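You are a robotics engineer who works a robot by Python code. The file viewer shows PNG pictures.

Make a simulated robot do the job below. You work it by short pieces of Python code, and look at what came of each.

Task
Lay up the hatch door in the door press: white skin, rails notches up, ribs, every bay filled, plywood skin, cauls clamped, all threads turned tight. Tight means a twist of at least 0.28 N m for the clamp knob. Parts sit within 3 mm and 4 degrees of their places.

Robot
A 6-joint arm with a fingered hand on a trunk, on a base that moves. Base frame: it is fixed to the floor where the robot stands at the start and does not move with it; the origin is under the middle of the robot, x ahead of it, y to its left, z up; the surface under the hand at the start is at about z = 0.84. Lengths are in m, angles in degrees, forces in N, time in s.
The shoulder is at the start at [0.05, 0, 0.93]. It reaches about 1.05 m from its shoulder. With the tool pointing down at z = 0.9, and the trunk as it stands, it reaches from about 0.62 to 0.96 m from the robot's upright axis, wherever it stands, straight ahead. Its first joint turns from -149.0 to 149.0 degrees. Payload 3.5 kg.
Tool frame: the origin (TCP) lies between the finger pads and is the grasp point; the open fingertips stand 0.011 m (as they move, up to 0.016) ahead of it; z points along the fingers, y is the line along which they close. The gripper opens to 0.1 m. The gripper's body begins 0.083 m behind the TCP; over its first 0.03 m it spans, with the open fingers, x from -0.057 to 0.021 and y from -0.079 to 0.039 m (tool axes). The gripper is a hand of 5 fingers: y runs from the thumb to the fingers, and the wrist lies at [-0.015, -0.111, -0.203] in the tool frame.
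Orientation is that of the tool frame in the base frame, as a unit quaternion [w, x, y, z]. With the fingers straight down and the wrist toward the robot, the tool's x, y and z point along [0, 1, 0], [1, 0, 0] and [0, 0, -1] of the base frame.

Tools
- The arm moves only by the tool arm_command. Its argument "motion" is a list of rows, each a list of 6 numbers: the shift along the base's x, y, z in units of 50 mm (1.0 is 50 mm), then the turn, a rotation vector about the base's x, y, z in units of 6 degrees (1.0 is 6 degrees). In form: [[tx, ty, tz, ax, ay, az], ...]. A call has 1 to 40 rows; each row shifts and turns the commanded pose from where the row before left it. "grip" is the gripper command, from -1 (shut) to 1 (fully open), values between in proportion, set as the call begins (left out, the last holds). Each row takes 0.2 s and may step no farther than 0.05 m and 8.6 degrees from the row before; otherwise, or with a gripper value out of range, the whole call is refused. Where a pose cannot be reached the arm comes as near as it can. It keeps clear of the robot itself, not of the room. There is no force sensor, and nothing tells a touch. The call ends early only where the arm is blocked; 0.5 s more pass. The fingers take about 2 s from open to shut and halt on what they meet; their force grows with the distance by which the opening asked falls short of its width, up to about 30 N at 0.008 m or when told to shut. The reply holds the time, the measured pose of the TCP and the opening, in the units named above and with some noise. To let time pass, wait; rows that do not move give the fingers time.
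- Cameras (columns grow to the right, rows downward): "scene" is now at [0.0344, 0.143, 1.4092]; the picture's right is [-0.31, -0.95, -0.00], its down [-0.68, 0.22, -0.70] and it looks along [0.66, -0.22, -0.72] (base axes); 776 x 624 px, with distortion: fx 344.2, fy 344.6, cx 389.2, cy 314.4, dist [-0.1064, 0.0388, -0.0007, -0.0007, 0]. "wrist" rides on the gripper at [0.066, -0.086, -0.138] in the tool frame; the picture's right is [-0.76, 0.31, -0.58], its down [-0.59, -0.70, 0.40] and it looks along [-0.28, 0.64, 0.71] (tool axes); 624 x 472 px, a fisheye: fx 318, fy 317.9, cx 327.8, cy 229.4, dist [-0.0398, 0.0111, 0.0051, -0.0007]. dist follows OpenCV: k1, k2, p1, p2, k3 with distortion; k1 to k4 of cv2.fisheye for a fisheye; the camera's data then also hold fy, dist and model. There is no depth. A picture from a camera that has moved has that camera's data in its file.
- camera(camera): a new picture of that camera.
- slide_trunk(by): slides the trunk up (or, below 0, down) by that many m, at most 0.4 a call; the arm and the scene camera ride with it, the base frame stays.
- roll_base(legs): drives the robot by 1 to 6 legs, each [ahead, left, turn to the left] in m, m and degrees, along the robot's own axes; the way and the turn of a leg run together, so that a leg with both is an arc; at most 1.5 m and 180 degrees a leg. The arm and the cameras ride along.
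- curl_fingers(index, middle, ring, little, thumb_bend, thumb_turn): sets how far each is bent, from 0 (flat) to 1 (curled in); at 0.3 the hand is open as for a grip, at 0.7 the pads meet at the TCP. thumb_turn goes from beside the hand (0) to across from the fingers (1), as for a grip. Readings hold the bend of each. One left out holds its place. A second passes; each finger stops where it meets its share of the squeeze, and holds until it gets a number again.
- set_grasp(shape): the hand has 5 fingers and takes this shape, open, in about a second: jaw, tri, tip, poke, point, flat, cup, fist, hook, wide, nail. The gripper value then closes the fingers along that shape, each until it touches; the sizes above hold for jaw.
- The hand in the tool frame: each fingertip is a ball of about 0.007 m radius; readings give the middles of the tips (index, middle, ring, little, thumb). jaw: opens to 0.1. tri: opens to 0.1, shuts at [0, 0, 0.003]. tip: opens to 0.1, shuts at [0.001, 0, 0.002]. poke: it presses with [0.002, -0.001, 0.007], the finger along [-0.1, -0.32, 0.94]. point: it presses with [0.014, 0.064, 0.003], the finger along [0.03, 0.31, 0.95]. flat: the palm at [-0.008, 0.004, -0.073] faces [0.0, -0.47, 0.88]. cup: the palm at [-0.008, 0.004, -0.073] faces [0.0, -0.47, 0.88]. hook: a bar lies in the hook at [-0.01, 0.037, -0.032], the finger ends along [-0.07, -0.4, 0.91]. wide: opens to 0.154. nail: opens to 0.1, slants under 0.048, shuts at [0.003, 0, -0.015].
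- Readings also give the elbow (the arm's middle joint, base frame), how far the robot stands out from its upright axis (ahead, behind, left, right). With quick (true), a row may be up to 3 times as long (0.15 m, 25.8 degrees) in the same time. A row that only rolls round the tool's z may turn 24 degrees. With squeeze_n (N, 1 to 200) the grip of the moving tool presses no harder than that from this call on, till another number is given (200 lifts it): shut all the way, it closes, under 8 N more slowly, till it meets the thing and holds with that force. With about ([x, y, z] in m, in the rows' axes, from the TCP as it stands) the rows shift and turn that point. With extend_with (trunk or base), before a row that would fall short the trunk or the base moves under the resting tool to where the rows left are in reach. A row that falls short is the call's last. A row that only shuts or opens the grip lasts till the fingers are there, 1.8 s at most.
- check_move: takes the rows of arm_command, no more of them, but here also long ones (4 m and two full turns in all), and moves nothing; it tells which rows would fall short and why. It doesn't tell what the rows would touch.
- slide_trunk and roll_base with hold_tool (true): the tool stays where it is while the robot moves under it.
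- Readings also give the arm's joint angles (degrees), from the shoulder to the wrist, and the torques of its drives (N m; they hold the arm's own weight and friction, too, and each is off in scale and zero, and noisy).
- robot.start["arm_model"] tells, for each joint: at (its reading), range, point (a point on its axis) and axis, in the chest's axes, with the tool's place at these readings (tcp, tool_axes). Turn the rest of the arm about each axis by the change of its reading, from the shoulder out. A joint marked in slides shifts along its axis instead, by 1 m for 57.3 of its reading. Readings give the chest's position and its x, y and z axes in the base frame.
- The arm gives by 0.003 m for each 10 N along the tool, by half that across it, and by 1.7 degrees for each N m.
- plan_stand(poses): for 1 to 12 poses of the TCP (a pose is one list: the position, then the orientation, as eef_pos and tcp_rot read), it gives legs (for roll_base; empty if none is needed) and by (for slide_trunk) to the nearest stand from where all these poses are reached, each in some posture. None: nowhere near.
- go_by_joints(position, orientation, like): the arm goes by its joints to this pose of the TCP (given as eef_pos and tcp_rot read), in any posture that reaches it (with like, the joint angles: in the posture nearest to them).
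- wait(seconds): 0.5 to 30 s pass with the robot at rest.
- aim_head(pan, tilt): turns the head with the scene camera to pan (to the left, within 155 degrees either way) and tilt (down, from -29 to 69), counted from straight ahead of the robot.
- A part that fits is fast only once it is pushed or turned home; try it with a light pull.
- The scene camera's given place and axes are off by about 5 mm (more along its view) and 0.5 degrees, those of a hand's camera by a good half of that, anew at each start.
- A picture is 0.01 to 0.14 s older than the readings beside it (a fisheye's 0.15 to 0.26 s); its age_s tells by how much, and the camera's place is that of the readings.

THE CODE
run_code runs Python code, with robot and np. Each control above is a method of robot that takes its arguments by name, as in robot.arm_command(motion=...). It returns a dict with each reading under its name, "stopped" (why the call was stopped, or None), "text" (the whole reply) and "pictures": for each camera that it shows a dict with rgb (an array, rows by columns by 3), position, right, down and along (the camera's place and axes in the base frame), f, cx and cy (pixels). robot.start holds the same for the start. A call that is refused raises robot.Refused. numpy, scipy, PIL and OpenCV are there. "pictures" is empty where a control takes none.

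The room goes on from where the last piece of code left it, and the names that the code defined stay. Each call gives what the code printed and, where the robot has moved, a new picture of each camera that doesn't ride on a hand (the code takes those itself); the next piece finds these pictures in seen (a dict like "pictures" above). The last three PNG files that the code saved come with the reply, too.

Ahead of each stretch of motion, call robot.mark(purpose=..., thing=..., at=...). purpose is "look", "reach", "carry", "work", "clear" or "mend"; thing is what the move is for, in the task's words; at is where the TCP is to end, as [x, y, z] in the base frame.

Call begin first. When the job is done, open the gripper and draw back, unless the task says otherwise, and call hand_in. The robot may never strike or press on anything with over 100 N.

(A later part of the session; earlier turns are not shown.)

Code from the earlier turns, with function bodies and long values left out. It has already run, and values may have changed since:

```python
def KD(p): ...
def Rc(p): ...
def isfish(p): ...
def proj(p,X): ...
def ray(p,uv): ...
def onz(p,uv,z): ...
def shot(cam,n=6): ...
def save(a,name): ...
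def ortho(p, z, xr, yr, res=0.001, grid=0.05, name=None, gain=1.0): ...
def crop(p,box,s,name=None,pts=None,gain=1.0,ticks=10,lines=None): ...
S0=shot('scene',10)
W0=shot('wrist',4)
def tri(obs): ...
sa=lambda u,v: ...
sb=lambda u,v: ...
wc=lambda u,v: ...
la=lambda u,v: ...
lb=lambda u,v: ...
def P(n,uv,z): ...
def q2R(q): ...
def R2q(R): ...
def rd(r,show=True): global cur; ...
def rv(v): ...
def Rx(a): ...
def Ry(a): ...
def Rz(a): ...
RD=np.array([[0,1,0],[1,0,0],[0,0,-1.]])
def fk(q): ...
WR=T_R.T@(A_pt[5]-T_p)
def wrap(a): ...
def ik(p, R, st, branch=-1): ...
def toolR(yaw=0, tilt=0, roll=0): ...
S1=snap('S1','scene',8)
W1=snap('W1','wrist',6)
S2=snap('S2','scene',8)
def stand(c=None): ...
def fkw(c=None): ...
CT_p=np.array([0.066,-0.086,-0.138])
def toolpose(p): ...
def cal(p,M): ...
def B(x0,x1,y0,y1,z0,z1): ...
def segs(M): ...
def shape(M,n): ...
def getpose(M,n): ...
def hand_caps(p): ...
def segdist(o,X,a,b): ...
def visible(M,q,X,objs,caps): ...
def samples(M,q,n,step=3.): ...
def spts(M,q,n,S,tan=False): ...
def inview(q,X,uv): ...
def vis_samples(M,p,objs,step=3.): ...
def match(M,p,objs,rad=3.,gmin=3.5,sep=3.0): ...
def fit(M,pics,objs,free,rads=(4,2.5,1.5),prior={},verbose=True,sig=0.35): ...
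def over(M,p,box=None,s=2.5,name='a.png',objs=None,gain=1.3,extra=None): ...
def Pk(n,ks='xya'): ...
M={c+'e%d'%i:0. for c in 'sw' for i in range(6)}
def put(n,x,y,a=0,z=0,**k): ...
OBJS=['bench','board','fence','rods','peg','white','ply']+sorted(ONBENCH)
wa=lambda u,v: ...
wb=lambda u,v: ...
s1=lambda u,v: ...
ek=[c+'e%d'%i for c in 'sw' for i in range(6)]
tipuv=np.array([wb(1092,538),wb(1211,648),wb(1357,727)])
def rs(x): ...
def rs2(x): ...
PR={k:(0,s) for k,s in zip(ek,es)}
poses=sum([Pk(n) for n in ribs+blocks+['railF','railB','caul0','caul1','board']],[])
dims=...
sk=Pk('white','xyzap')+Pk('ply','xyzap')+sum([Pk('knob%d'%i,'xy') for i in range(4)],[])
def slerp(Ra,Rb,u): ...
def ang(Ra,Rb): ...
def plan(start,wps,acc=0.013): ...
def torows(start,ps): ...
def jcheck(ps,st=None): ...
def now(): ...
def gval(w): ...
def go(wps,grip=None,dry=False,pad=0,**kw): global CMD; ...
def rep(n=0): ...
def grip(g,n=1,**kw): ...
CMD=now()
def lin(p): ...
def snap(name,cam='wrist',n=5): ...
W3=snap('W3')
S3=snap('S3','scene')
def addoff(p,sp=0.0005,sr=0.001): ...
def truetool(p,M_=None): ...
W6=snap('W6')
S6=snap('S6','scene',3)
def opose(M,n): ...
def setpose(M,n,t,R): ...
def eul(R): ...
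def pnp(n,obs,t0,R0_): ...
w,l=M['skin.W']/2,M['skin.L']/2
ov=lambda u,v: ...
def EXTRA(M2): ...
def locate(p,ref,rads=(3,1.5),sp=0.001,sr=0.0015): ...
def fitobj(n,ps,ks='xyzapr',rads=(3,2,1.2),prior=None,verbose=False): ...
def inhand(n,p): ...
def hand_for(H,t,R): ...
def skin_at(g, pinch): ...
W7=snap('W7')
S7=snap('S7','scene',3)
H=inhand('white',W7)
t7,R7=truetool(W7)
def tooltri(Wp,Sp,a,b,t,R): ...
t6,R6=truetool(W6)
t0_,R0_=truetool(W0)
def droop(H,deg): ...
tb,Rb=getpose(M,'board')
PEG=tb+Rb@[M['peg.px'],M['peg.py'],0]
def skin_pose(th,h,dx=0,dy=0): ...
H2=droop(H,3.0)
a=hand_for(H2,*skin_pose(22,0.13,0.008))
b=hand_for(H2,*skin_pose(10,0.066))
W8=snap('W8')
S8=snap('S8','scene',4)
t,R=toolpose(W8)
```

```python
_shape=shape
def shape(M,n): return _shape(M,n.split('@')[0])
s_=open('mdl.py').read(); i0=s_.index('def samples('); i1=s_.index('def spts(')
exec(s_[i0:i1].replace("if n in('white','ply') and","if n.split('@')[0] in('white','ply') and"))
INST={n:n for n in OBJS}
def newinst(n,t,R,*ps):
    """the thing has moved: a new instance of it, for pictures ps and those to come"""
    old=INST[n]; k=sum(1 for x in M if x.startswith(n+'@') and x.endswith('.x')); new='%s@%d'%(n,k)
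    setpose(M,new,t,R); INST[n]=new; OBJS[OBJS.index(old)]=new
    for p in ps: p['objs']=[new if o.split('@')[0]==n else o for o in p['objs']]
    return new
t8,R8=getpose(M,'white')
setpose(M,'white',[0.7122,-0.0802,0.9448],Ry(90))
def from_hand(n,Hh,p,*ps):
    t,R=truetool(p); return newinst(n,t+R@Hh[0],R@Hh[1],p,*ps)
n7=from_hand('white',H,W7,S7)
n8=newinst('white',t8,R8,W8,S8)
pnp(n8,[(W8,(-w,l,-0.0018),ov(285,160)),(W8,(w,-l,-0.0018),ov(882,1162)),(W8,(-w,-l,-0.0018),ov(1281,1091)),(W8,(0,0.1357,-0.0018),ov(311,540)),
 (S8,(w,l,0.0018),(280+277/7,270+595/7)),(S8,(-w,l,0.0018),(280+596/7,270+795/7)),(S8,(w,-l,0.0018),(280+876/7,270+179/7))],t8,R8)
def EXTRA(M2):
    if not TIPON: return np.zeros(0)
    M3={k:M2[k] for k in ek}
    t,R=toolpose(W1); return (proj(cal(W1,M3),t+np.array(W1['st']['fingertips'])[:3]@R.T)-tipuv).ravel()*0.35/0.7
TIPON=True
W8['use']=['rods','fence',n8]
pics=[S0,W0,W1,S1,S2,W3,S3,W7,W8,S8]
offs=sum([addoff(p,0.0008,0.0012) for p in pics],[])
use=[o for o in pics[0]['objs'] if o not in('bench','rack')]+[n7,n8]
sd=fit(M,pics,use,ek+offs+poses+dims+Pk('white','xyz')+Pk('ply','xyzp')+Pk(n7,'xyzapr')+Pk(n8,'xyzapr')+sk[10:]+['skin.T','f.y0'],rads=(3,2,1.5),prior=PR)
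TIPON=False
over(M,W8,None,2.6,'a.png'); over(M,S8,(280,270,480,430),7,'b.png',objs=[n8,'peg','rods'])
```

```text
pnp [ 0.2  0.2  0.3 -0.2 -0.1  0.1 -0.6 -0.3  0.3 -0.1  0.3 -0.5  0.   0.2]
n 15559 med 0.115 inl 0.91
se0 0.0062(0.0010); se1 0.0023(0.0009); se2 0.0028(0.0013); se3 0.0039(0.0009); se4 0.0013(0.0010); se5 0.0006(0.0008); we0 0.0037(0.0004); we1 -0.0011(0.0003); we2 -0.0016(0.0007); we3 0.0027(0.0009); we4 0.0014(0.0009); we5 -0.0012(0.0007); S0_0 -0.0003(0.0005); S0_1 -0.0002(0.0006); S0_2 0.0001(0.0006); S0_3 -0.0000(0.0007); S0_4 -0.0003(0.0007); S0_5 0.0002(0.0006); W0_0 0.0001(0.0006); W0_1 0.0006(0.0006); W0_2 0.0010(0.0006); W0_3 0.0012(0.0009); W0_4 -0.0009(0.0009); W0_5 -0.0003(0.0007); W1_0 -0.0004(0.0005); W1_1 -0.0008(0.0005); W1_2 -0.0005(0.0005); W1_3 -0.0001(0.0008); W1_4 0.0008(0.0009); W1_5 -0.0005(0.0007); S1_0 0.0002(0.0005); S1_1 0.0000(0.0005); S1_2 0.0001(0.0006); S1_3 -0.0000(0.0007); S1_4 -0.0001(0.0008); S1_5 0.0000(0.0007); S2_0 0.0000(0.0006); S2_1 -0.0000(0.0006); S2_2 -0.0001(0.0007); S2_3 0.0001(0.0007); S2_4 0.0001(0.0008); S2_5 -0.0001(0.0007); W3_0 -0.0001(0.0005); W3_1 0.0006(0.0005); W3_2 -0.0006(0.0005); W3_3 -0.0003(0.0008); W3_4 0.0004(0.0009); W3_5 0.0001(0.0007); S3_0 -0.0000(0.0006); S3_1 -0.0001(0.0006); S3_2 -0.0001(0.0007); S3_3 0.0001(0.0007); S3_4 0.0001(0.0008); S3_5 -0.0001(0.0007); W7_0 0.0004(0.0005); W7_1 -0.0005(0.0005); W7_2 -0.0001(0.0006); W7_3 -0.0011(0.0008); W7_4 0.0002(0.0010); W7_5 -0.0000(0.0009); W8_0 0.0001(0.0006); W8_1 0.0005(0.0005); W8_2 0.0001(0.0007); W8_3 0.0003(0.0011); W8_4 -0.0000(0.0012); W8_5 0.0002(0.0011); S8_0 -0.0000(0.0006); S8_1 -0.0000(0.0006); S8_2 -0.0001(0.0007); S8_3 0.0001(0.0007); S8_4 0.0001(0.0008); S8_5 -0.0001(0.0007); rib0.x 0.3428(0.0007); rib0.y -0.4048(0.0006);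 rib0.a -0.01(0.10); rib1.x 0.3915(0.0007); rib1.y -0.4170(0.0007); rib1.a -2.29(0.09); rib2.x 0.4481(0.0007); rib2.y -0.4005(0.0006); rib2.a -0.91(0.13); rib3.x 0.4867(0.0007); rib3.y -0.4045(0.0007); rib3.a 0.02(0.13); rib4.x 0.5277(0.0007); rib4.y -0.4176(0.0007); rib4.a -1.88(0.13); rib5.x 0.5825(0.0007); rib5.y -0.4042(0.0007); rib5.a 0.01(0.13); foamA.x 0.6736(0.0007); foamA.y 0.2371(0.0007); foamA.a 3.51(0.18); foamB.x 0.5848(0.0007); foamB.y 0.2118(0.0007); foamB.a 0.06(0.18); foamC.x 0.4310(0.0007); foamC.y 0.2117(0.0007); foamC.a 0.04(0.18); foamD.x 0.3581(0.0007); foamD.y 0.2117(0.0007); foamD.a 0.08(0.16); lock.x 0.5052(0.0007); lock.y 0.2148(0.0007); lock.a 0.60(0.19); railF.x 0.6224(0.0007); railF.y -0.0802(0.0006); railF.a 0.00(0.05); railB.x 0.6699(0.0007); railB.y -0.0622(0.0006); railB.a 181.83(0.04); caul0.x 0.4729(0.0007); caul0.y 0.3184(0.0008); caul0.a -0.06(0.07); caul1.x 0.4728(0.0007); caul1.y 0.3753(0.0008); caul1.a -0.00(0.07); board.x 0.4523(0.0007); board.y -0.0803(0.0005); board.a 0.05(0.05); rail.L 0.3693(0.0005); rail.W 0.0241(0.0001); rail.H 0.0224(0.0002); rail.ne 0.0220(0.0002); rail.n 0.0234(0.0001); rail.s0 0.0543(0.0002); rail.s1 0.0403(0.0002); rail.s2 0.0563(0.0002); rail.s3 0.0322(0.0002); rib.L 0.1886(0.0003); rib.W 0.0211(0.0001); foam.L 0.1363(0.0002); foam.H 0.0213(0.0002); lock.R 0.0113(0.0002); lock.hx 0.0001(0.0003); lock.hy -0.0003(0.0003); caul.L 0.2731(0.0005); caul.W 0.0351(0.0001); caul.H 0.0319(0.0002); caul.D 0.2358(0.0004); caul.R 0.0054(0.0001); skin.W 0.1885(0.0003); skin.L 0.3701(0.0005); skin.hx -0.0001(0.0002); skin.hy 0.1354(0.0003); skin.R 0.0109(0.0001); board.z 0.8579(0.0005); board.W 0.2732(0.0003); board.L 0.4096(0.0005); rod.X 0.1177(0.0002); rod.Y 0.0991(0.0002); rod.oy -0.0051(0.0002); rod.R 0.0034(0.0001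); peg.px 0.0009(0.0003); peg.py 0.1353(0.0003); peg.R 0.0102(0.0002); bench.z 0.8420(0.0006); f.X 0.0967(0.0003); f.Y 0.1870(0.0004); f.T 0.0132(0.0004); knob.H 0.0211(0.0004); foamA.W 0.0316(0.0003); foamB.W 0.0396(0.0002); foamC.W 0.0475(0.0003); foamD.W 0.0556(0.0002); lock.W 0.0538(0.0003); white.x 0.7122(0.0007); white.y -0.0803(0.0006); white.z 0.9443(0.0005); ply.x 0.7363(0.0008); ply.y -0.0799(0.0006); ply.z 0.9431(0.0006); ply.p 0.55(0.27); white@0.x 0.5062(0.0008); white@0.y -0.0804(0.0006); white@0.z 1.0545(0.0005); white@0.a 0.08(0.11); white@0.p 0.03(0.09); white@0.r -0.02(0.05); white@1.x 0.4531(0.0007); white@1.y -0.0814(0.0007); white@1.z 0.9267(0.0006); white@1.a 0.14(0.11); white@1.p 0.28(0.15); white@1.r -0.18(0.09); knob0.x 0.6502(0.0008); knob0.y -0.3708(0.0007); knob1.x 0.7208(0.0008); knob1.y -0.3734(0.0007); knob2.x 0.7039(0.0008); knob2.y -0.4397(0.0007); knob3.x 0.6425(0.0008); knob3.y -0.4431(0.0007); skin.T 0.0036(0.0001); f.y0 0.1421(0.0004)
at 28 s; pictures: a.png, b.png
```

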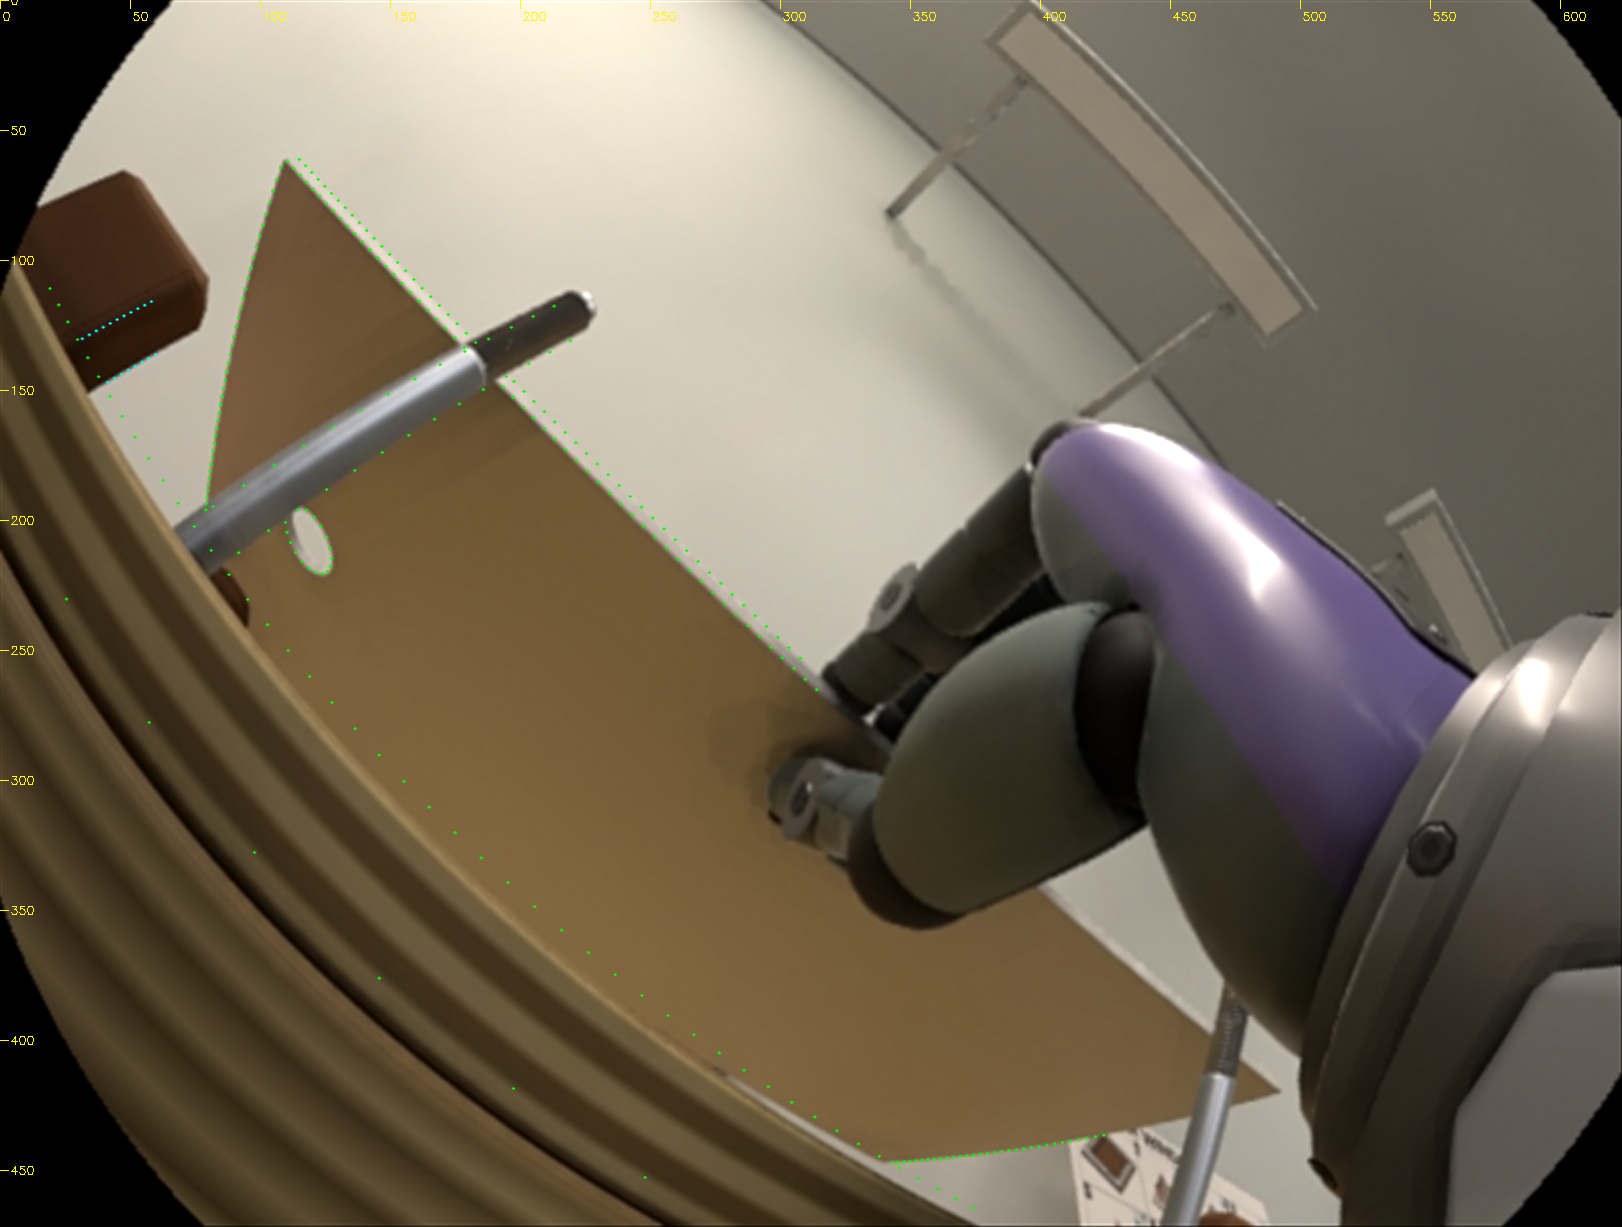

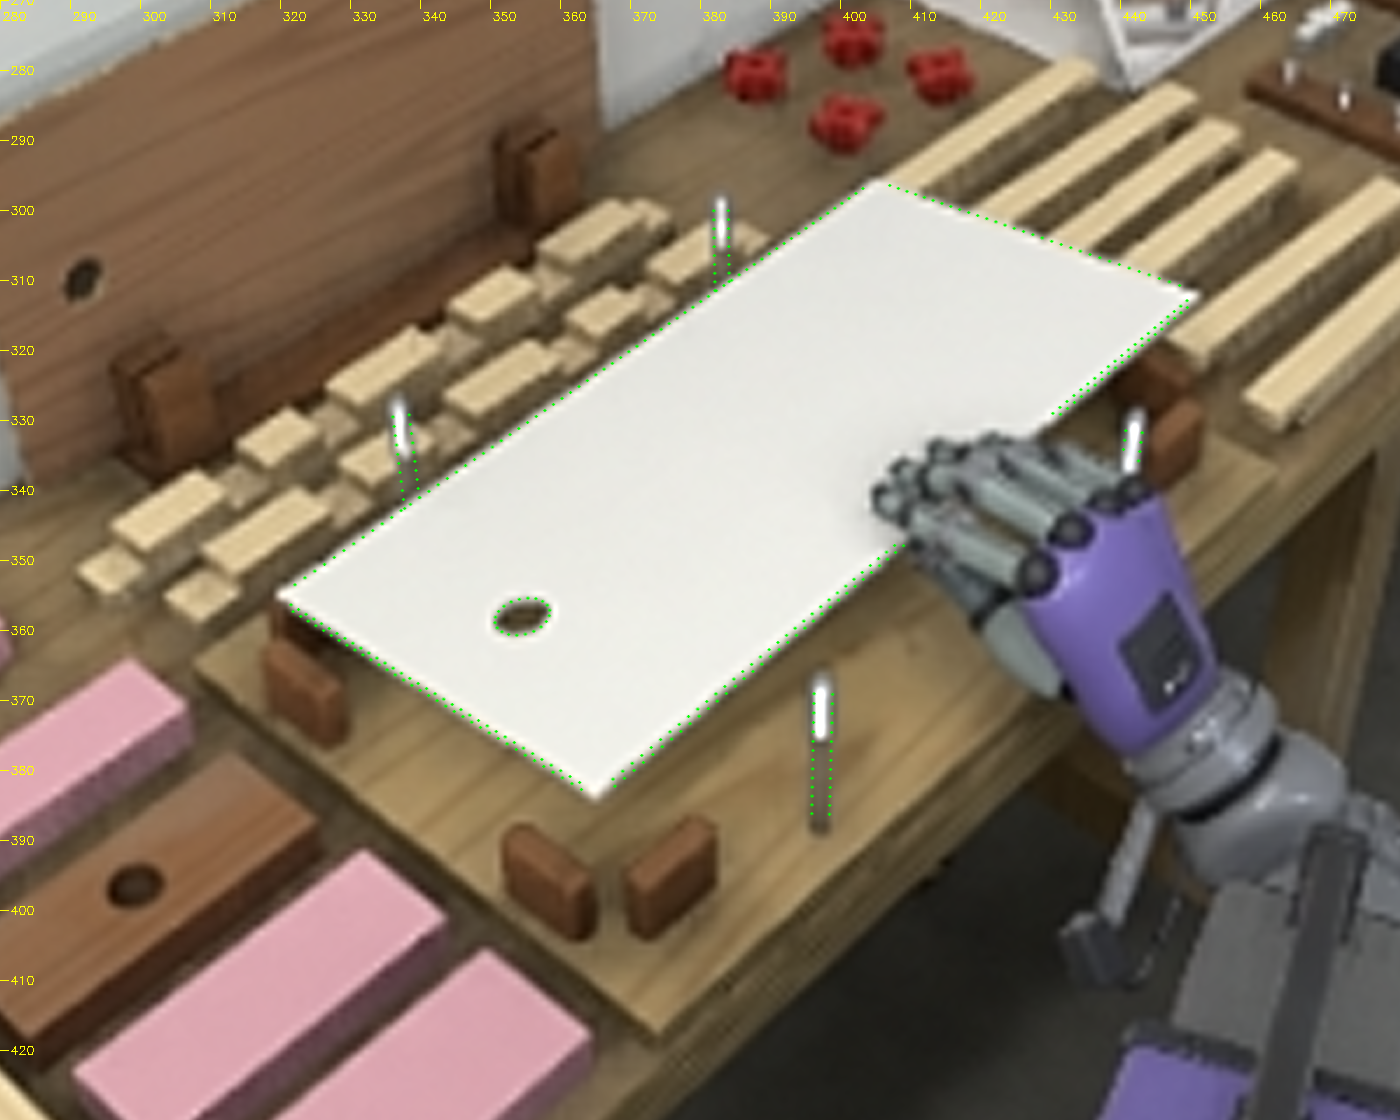

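```python
tb,Rb=getpose(M,'board'); PEG=tb+Rb@[0.0004,M['peg.py'],0]
H=inhand(n8,W8); t,R=getpose(M,n8); print('hole',t+R@[0,M['skin.hy'],0],'peg',PEG,eul(R),H[0],eul(RD@H[1]@Ry(-90)))
def corr(p):
    tt,Rt=truetool(p); return CMD[0]-tt,CMD[1]@Rt.T
CR=corr(W8); print(CR[0])
def cmd(pose): return (pose[0]+CR[0],CR[1]@pose[1])
a=cmd(hand_for(H,*skin_pose(9.5,0.046))); b=cmd(hand_for(H,*skin_pose(11.3,0.0325)))
print(a[0],b[0])
go([a+(0.008,0.004),b+(0.003,)])
W9=snap('W9',n=3); S9=snap('S9','scene',8)
n9=from_hand('white',H,W9,S9)
locate(S9,[o for o in S9['objs'] if o not in (n9,'bench','rack')])
over(M,S9,(300,280,470,420),9,'b.png',objs=[n9]); crop(S9,(335,345,385,390),20,'c.png'); over(M,W9,None,2,'a.png')
fitobj(n9,[S9,W9])
```

```text
hole [0.454  0.0539 0.9222] peg [0.4526 0.0549 0.8579] [-0.69  8.91 -1.96] [ 0.0012 -0.0169  0.0772] [-9.12 11.75 -0.75]
[ 0.0008 -0.0003 -0.0006]
[ 0.3758 -0.0804  0.9171] [ 0.3763 -0.0804  0.9061]
t 29.3 rows 7 tcp [ 0.3757 -0.0796  0.9051] err mm [-0.6  0.8 -0.9] deg [ 0.    0.2  -0.19] eef-cam [ 0.9 -0.7  0.3] w 0.0 
   q [68.7, 59.9, 0.0, 7.9, 128.3, -97.9, -133.2] tq [-1.17, 12.75, -0.47, -22.22, 1.63, -1.03, -0.17] bend [0.71, 0.71, 0.72, 0.74, 0.69, 1.0]
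S9 off mm [-0.  -0.1 -0.1  0.1  0.1 -0.1]
white@2 [ 0.4537 -0.0802  0.8894] eul [ 0.31 11.26  0.01] sd [0.37 0.51 0.24 0.12 0.25 0.09]
at 29 s; pictures: scene, b.png, c.png, a.png
```

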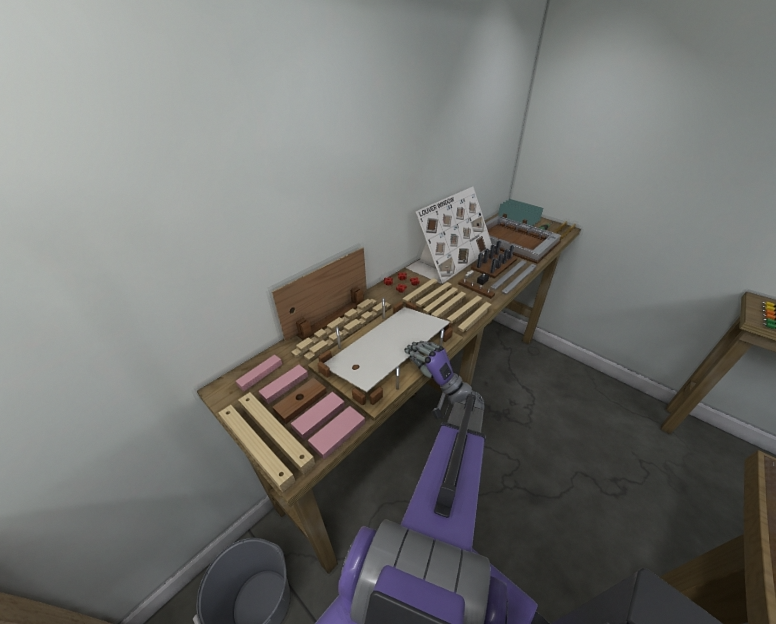

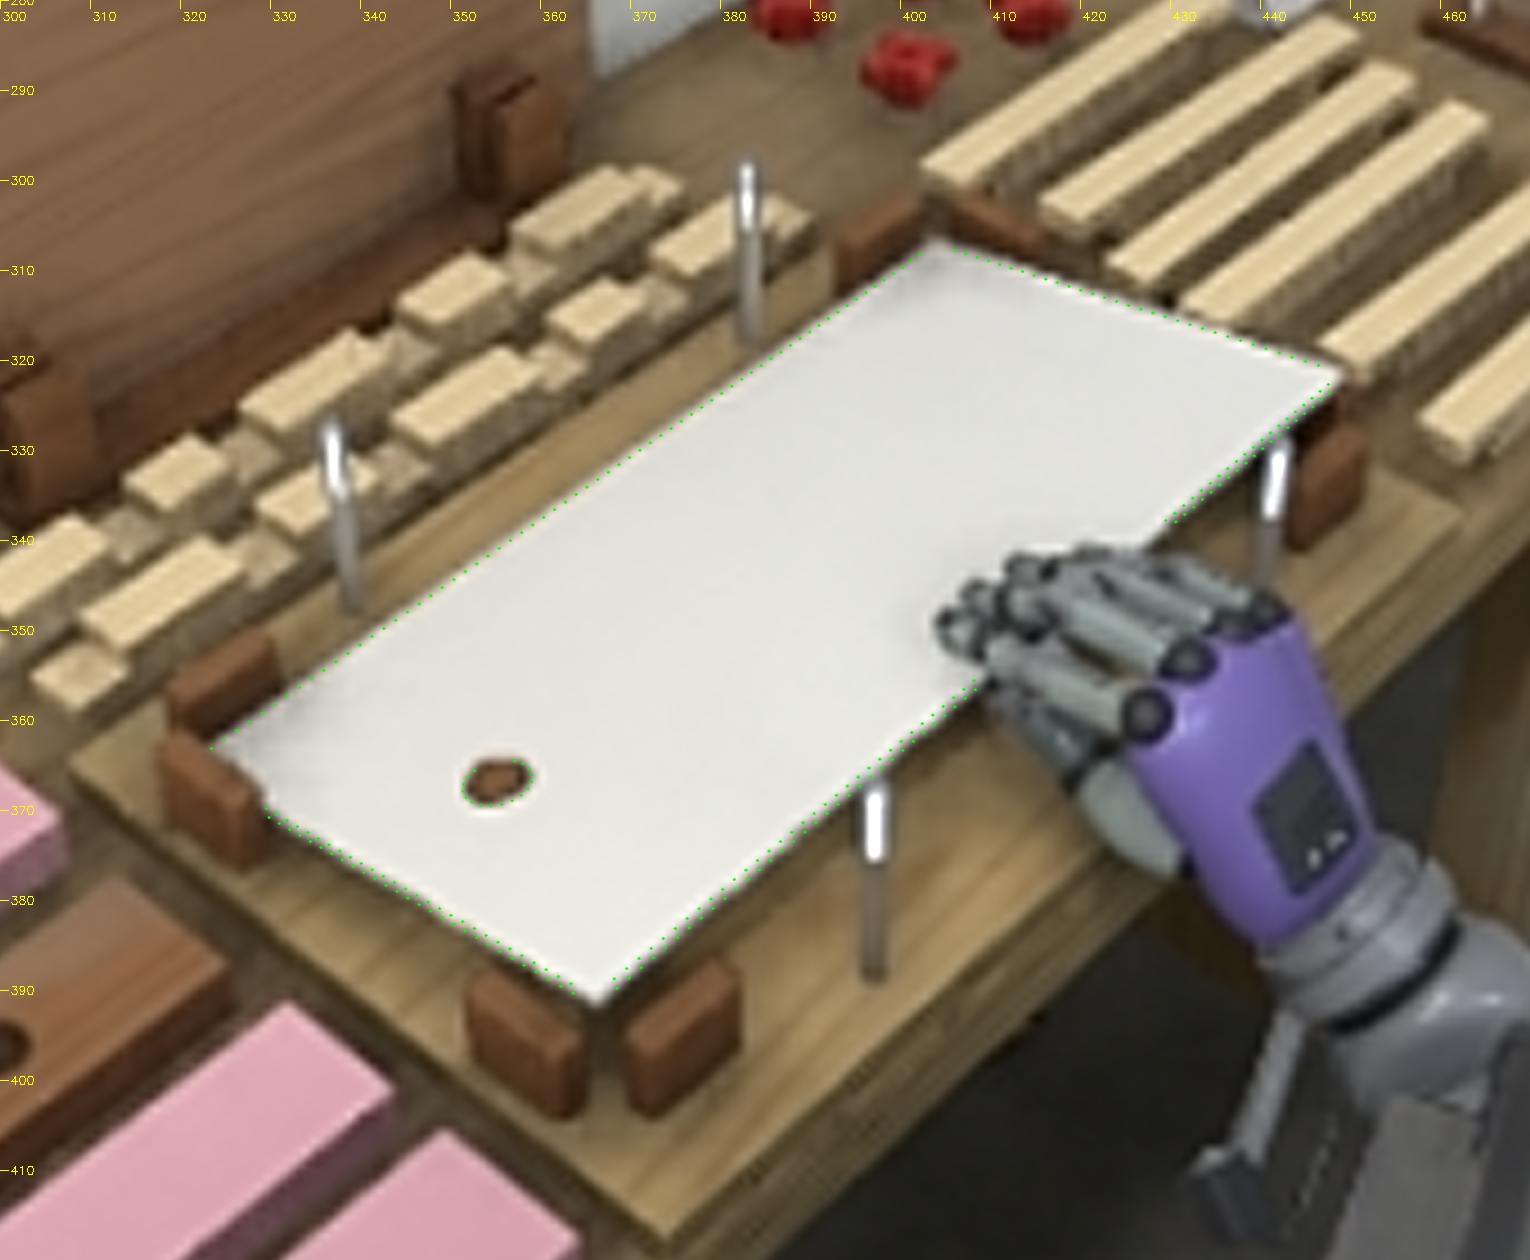

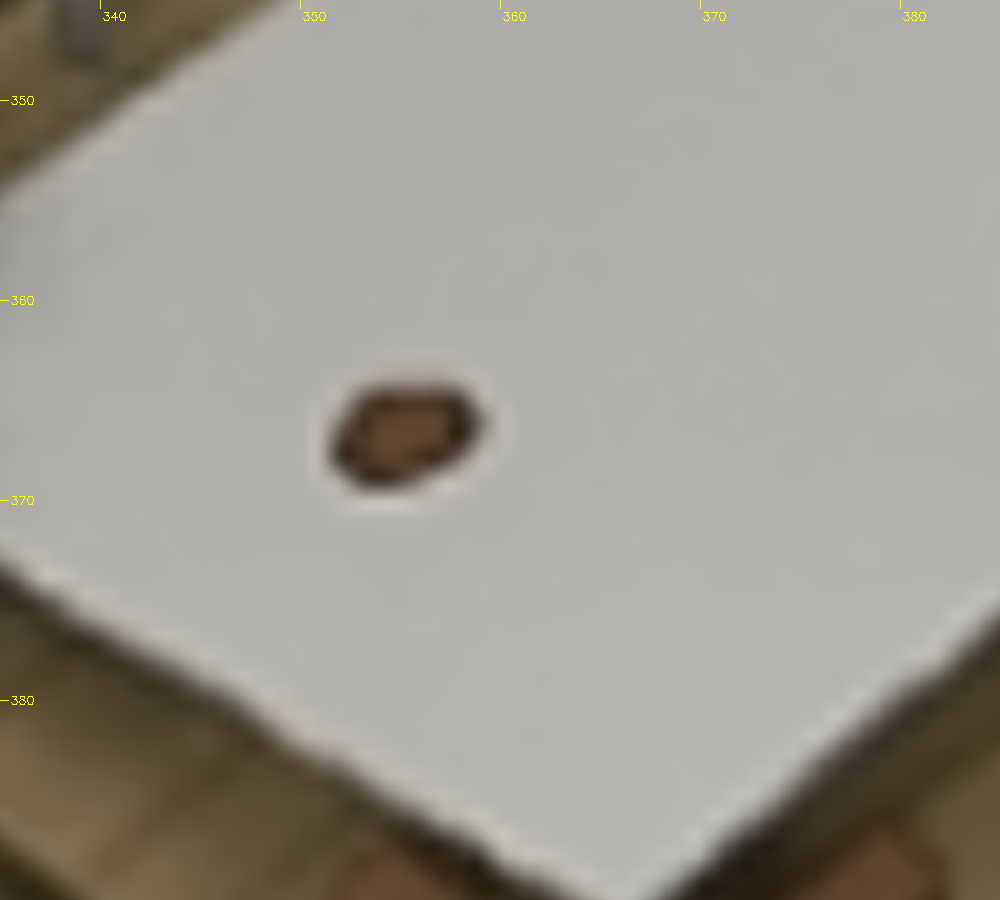

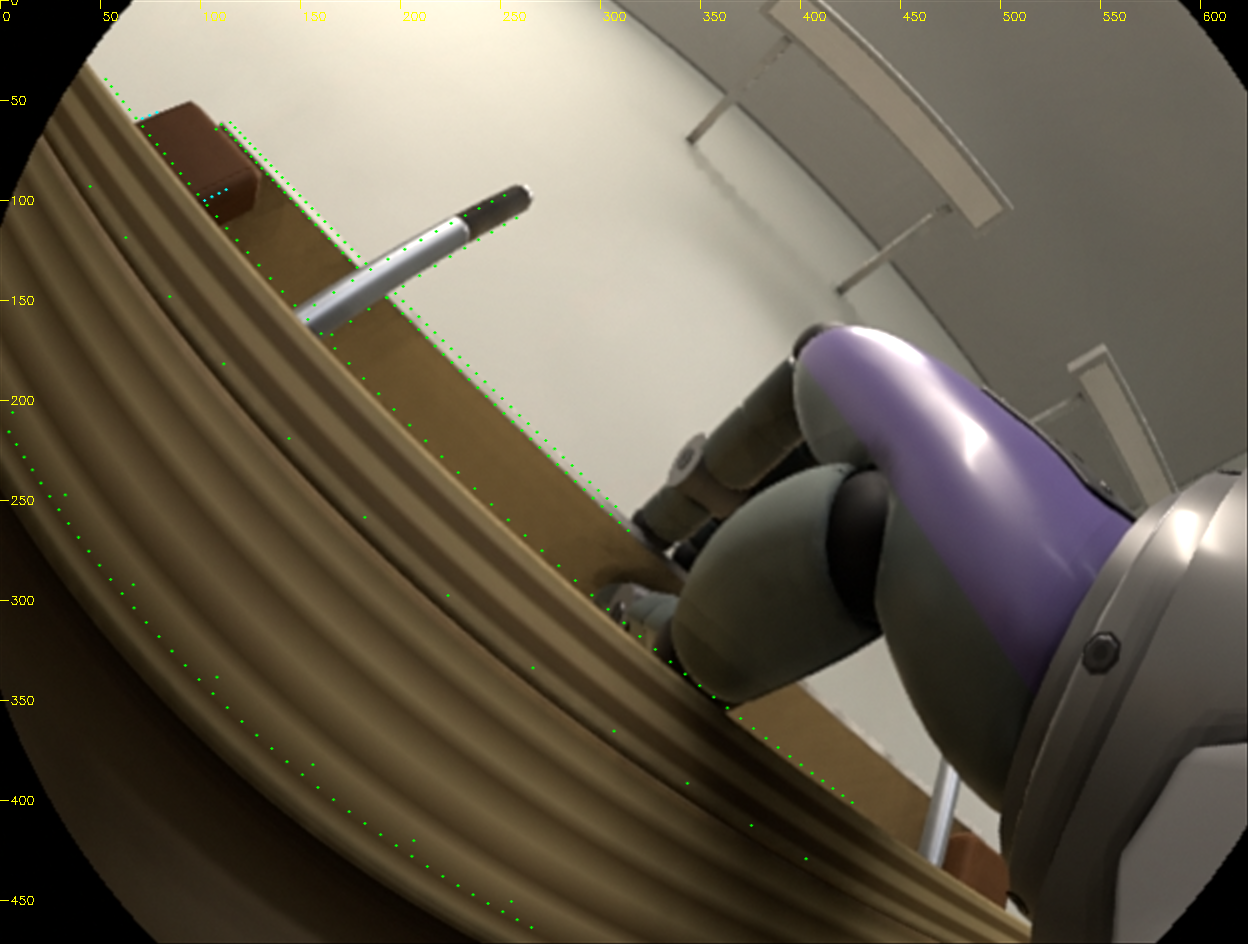

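```python
cpin=np.array([0,-0.003,0.002]); P0=CMD[0]+CMD[1]@cpin; Rh0=CMD[1].copy(); print(P0)
def pin(dg,dx,dz):
    R=Ry(dg)@Rh0; return P0+[dx,0,dz]-R@cpin,R
go([pin(3.5,0.0003,-0.001)+(0.008,0.004),pin(10,-0.0002,-0.0075)+(0.012,0.01),pin(20,-0.0007,-0.0155)+(0.012,0.01),pin(29,-0.001,-0.0205)+(0.012,)])
print(cur['fingertips'])
W10=snap('W10',n=3); S10=snap('S10','scene',6)
n10=newinst('white',*skin_pose(8.1,0.015),W10,S10)
over(M,S10,(300,280,470,420),9,'b.png',objs=[n10]); over(M,W10,None,2.6,'a.png')
```

```text
[ 0.3783 -0.0808  0.9031]
t 32.6 rows 14 tcp [ 0.376  -0.0788  0.8857] err mm [-0.9  1.5 -0.5] deg [-0.08 -0.34 -0.15] eef-cam [ 1.3 -2.1  0.3] w 0.0 
   q [71.4, 67.3, 0.0, 5.2, 102.8, -82.1, -122.2] tq [-0.27, 11.76, -0.53, -12.54, 0.99, 0.06, -0.12] bend [0.73, 0.72, 0.73, 0.74, 0.69, 1.0]
[[0.0054, 0.0023, -0.0002], [-0.0107, 0.0014, 0.0027], [-0.0259, -0.0021, -0.001], [-0.0433, 0.0013, -0.013], [-0.0004, -0.0109, 0.0022]]
at 33 s; pictures: scene, b.png, a.png
```

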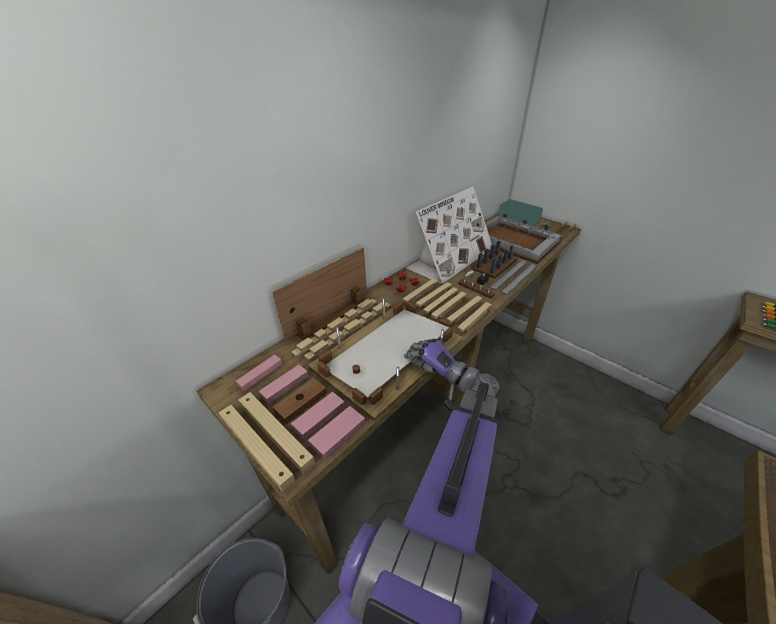

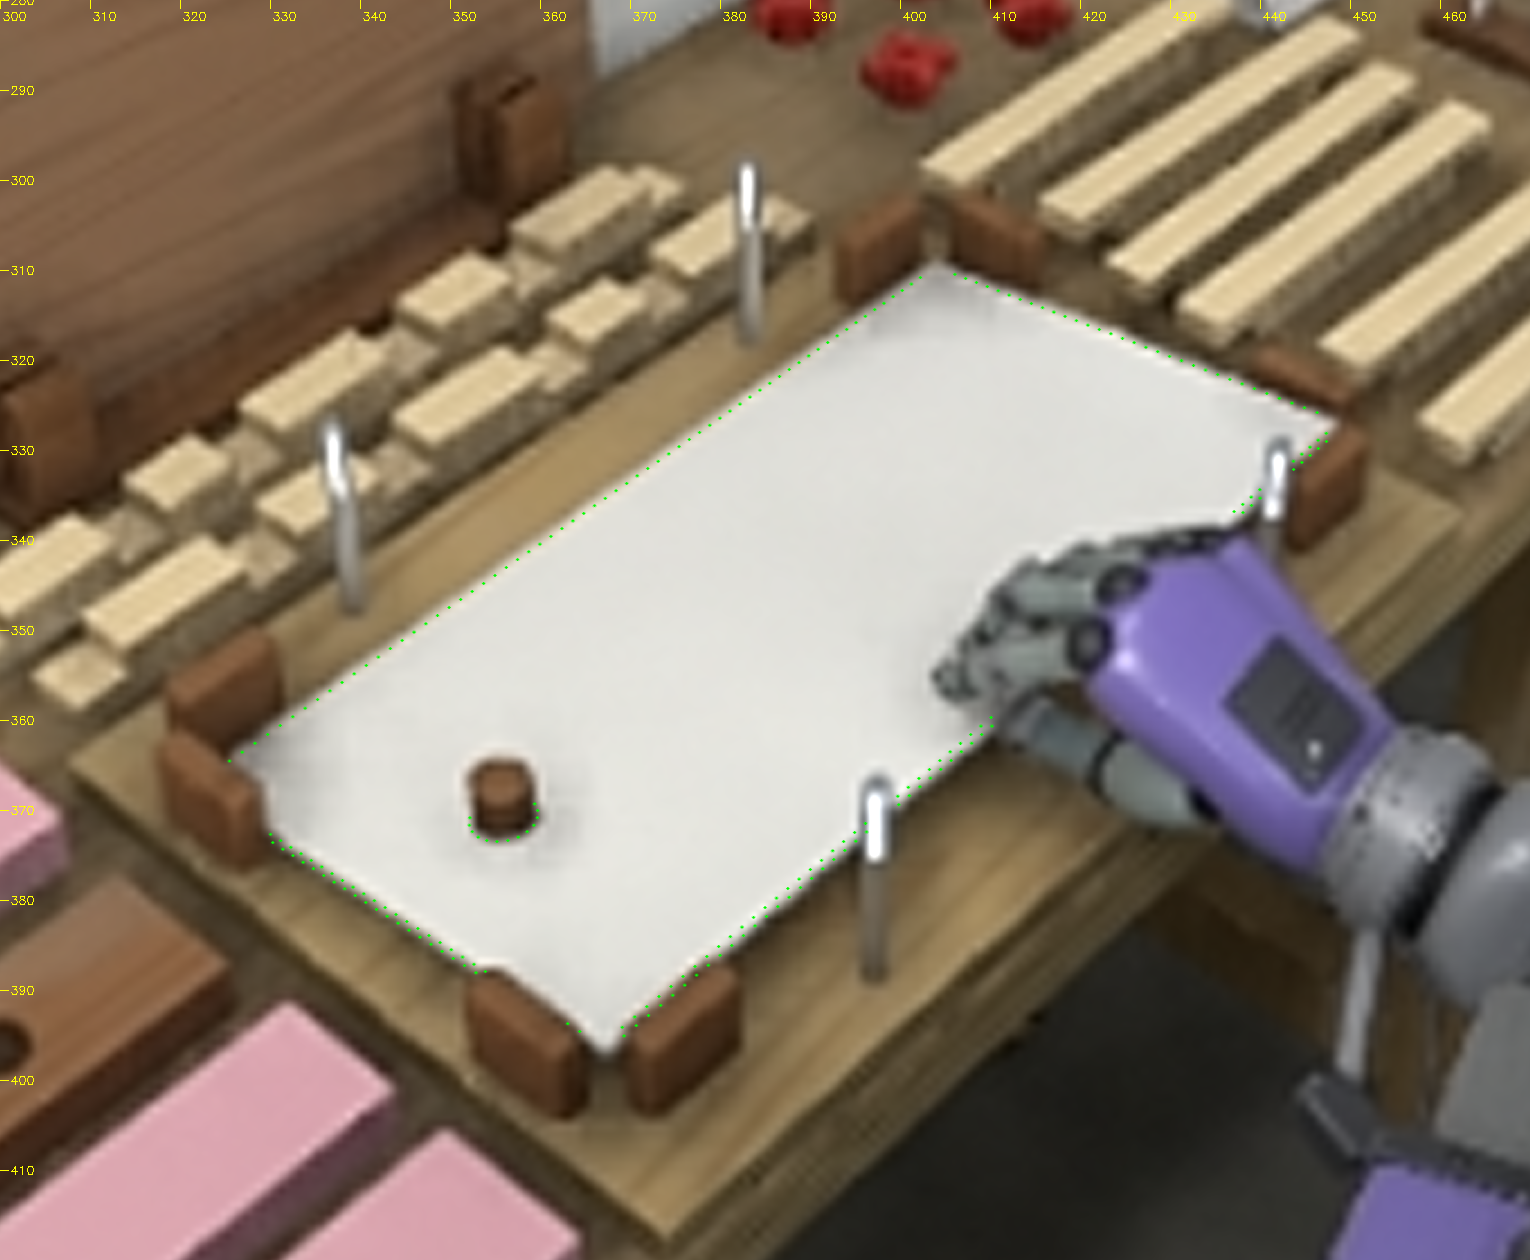

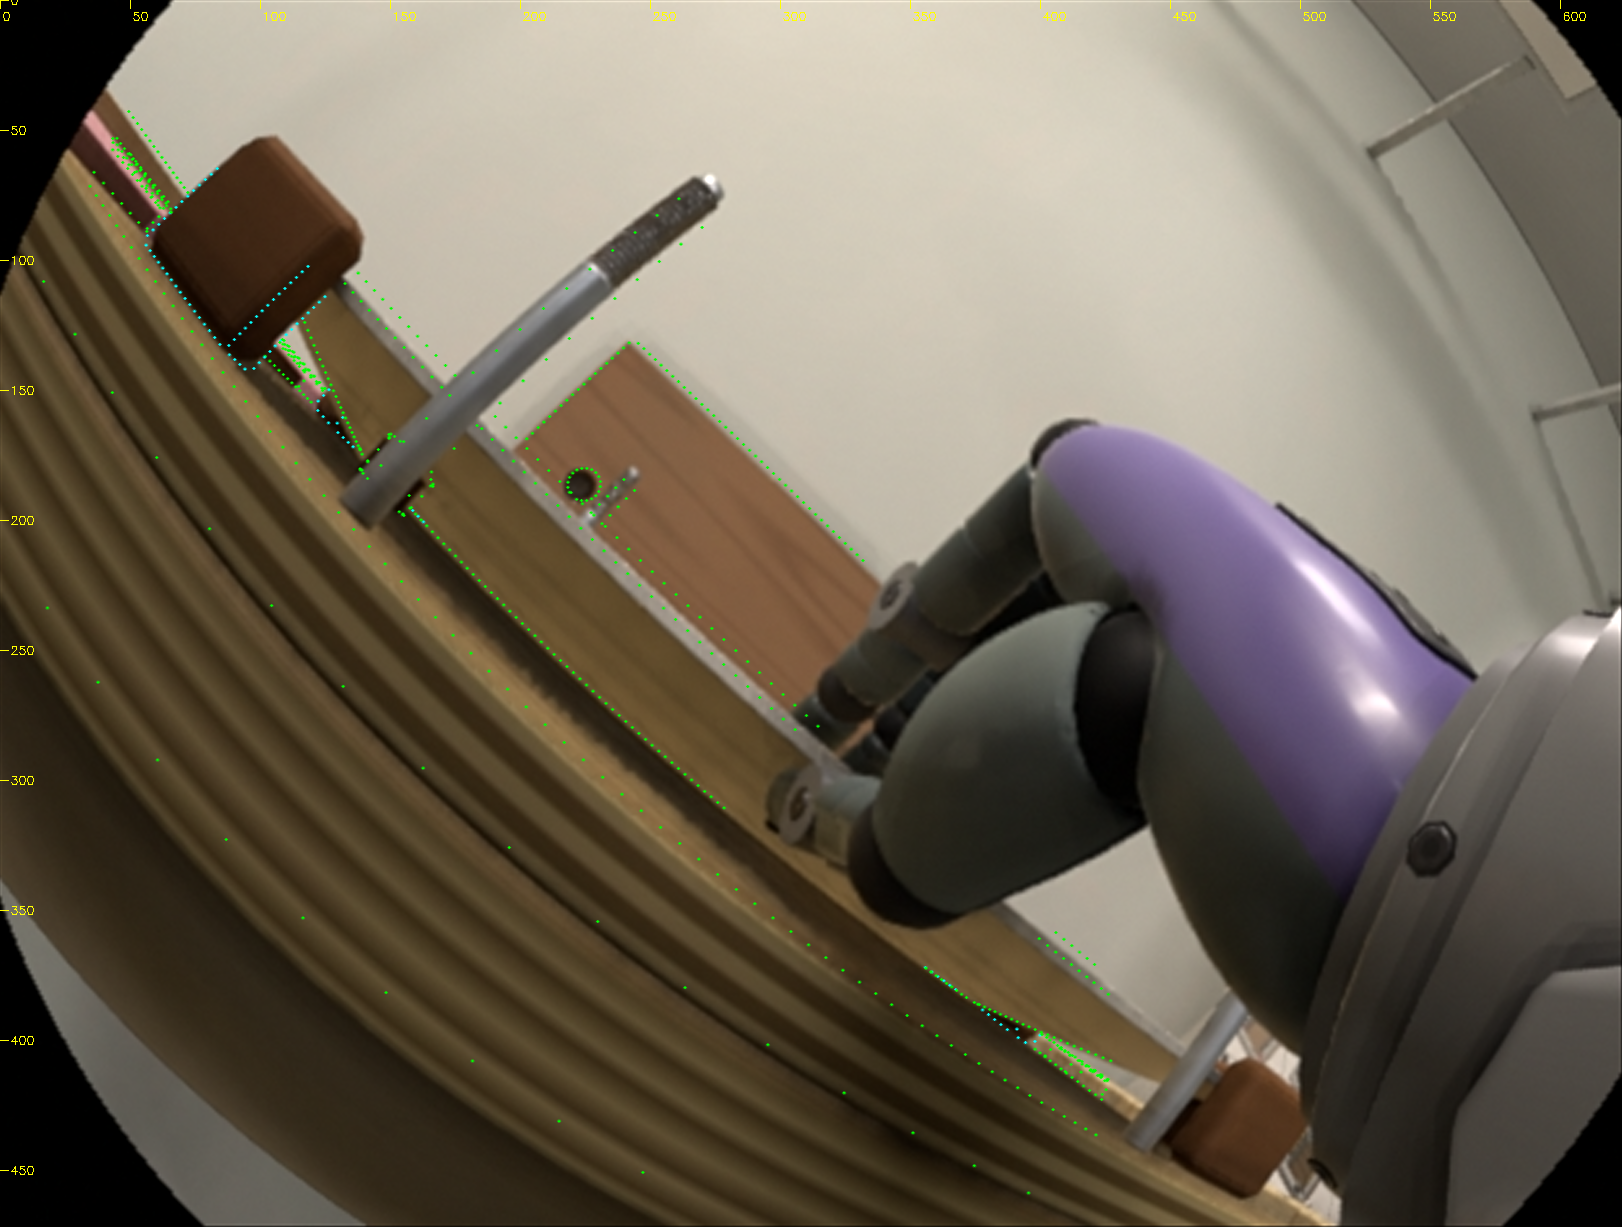

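```python
robot.mark(purpose="clear",thing="white skin",at=[0.338,-0.08,0.892])
grip(gval(0.011))
p=CMD[0].copy()
go([(p+[-0.024,0,-0.001],Ry(3)@CMD[1],0.005,0.005),(p+[-0.038,0,0.006],Ry(6)@CMD[1],0.008)])
W11=snap('W11',n=3); S11=snap('S11','scene',6)
n11=newinst('white',*skin_pose(0,0.0018),W11,S11)
over(M,S11,(300,280,470,420),9,'b.png',objs=[n11]); over(M,W11,None,2.6,'a.png')
```

```text
t 34.1 rows 1 tcp [ 0.3753 -0.0793  0.8855] err mm [-1.7  1.1 -0.7] deg [-0.02  0.02 -0.13] eef-cam [ 1.  -1.9  0.2] w 0.0123 
   q [71.4, 67.4, 0.0, 5.2, 102.6, -81.9, -121.9] tq [-0.99, 12.26, -0.21, -16.71, 1.39, -0.89, -0.04] bend [0.66, 0.66, 0.66, 0.67, 0.64, 1.0]
   tips [[0.0065, 0.0126, 0.0029], [-0.0106, 0.0132, 0.0035], [-0.0274, 0.0135, 0.0002], [-0.0433, 0.0144, -0.0119], [0.0001, -0.0155, 0.0036]]
t 36.1 rows 7 tcp [ 0.3372 -0.0798  0.8912] err mm [-1.7  0.6 -1. ] deg [ 0.16  0.29 -0.39] eef-cam [ 1.8 -1.1  0.9] w 0.0099 
   q [75.3, 69.9, 0.0, 3.9, 95.0, -82.5, -117.3] tq [-0.77, 11.55, -0.15, -14.22, 1.1, -0.39, -0.09] bend [0.66, 0.66, 0.66, 0.67, 0.66, 1.0]
at 36 s; pictures: scene, b.png, a.png
```

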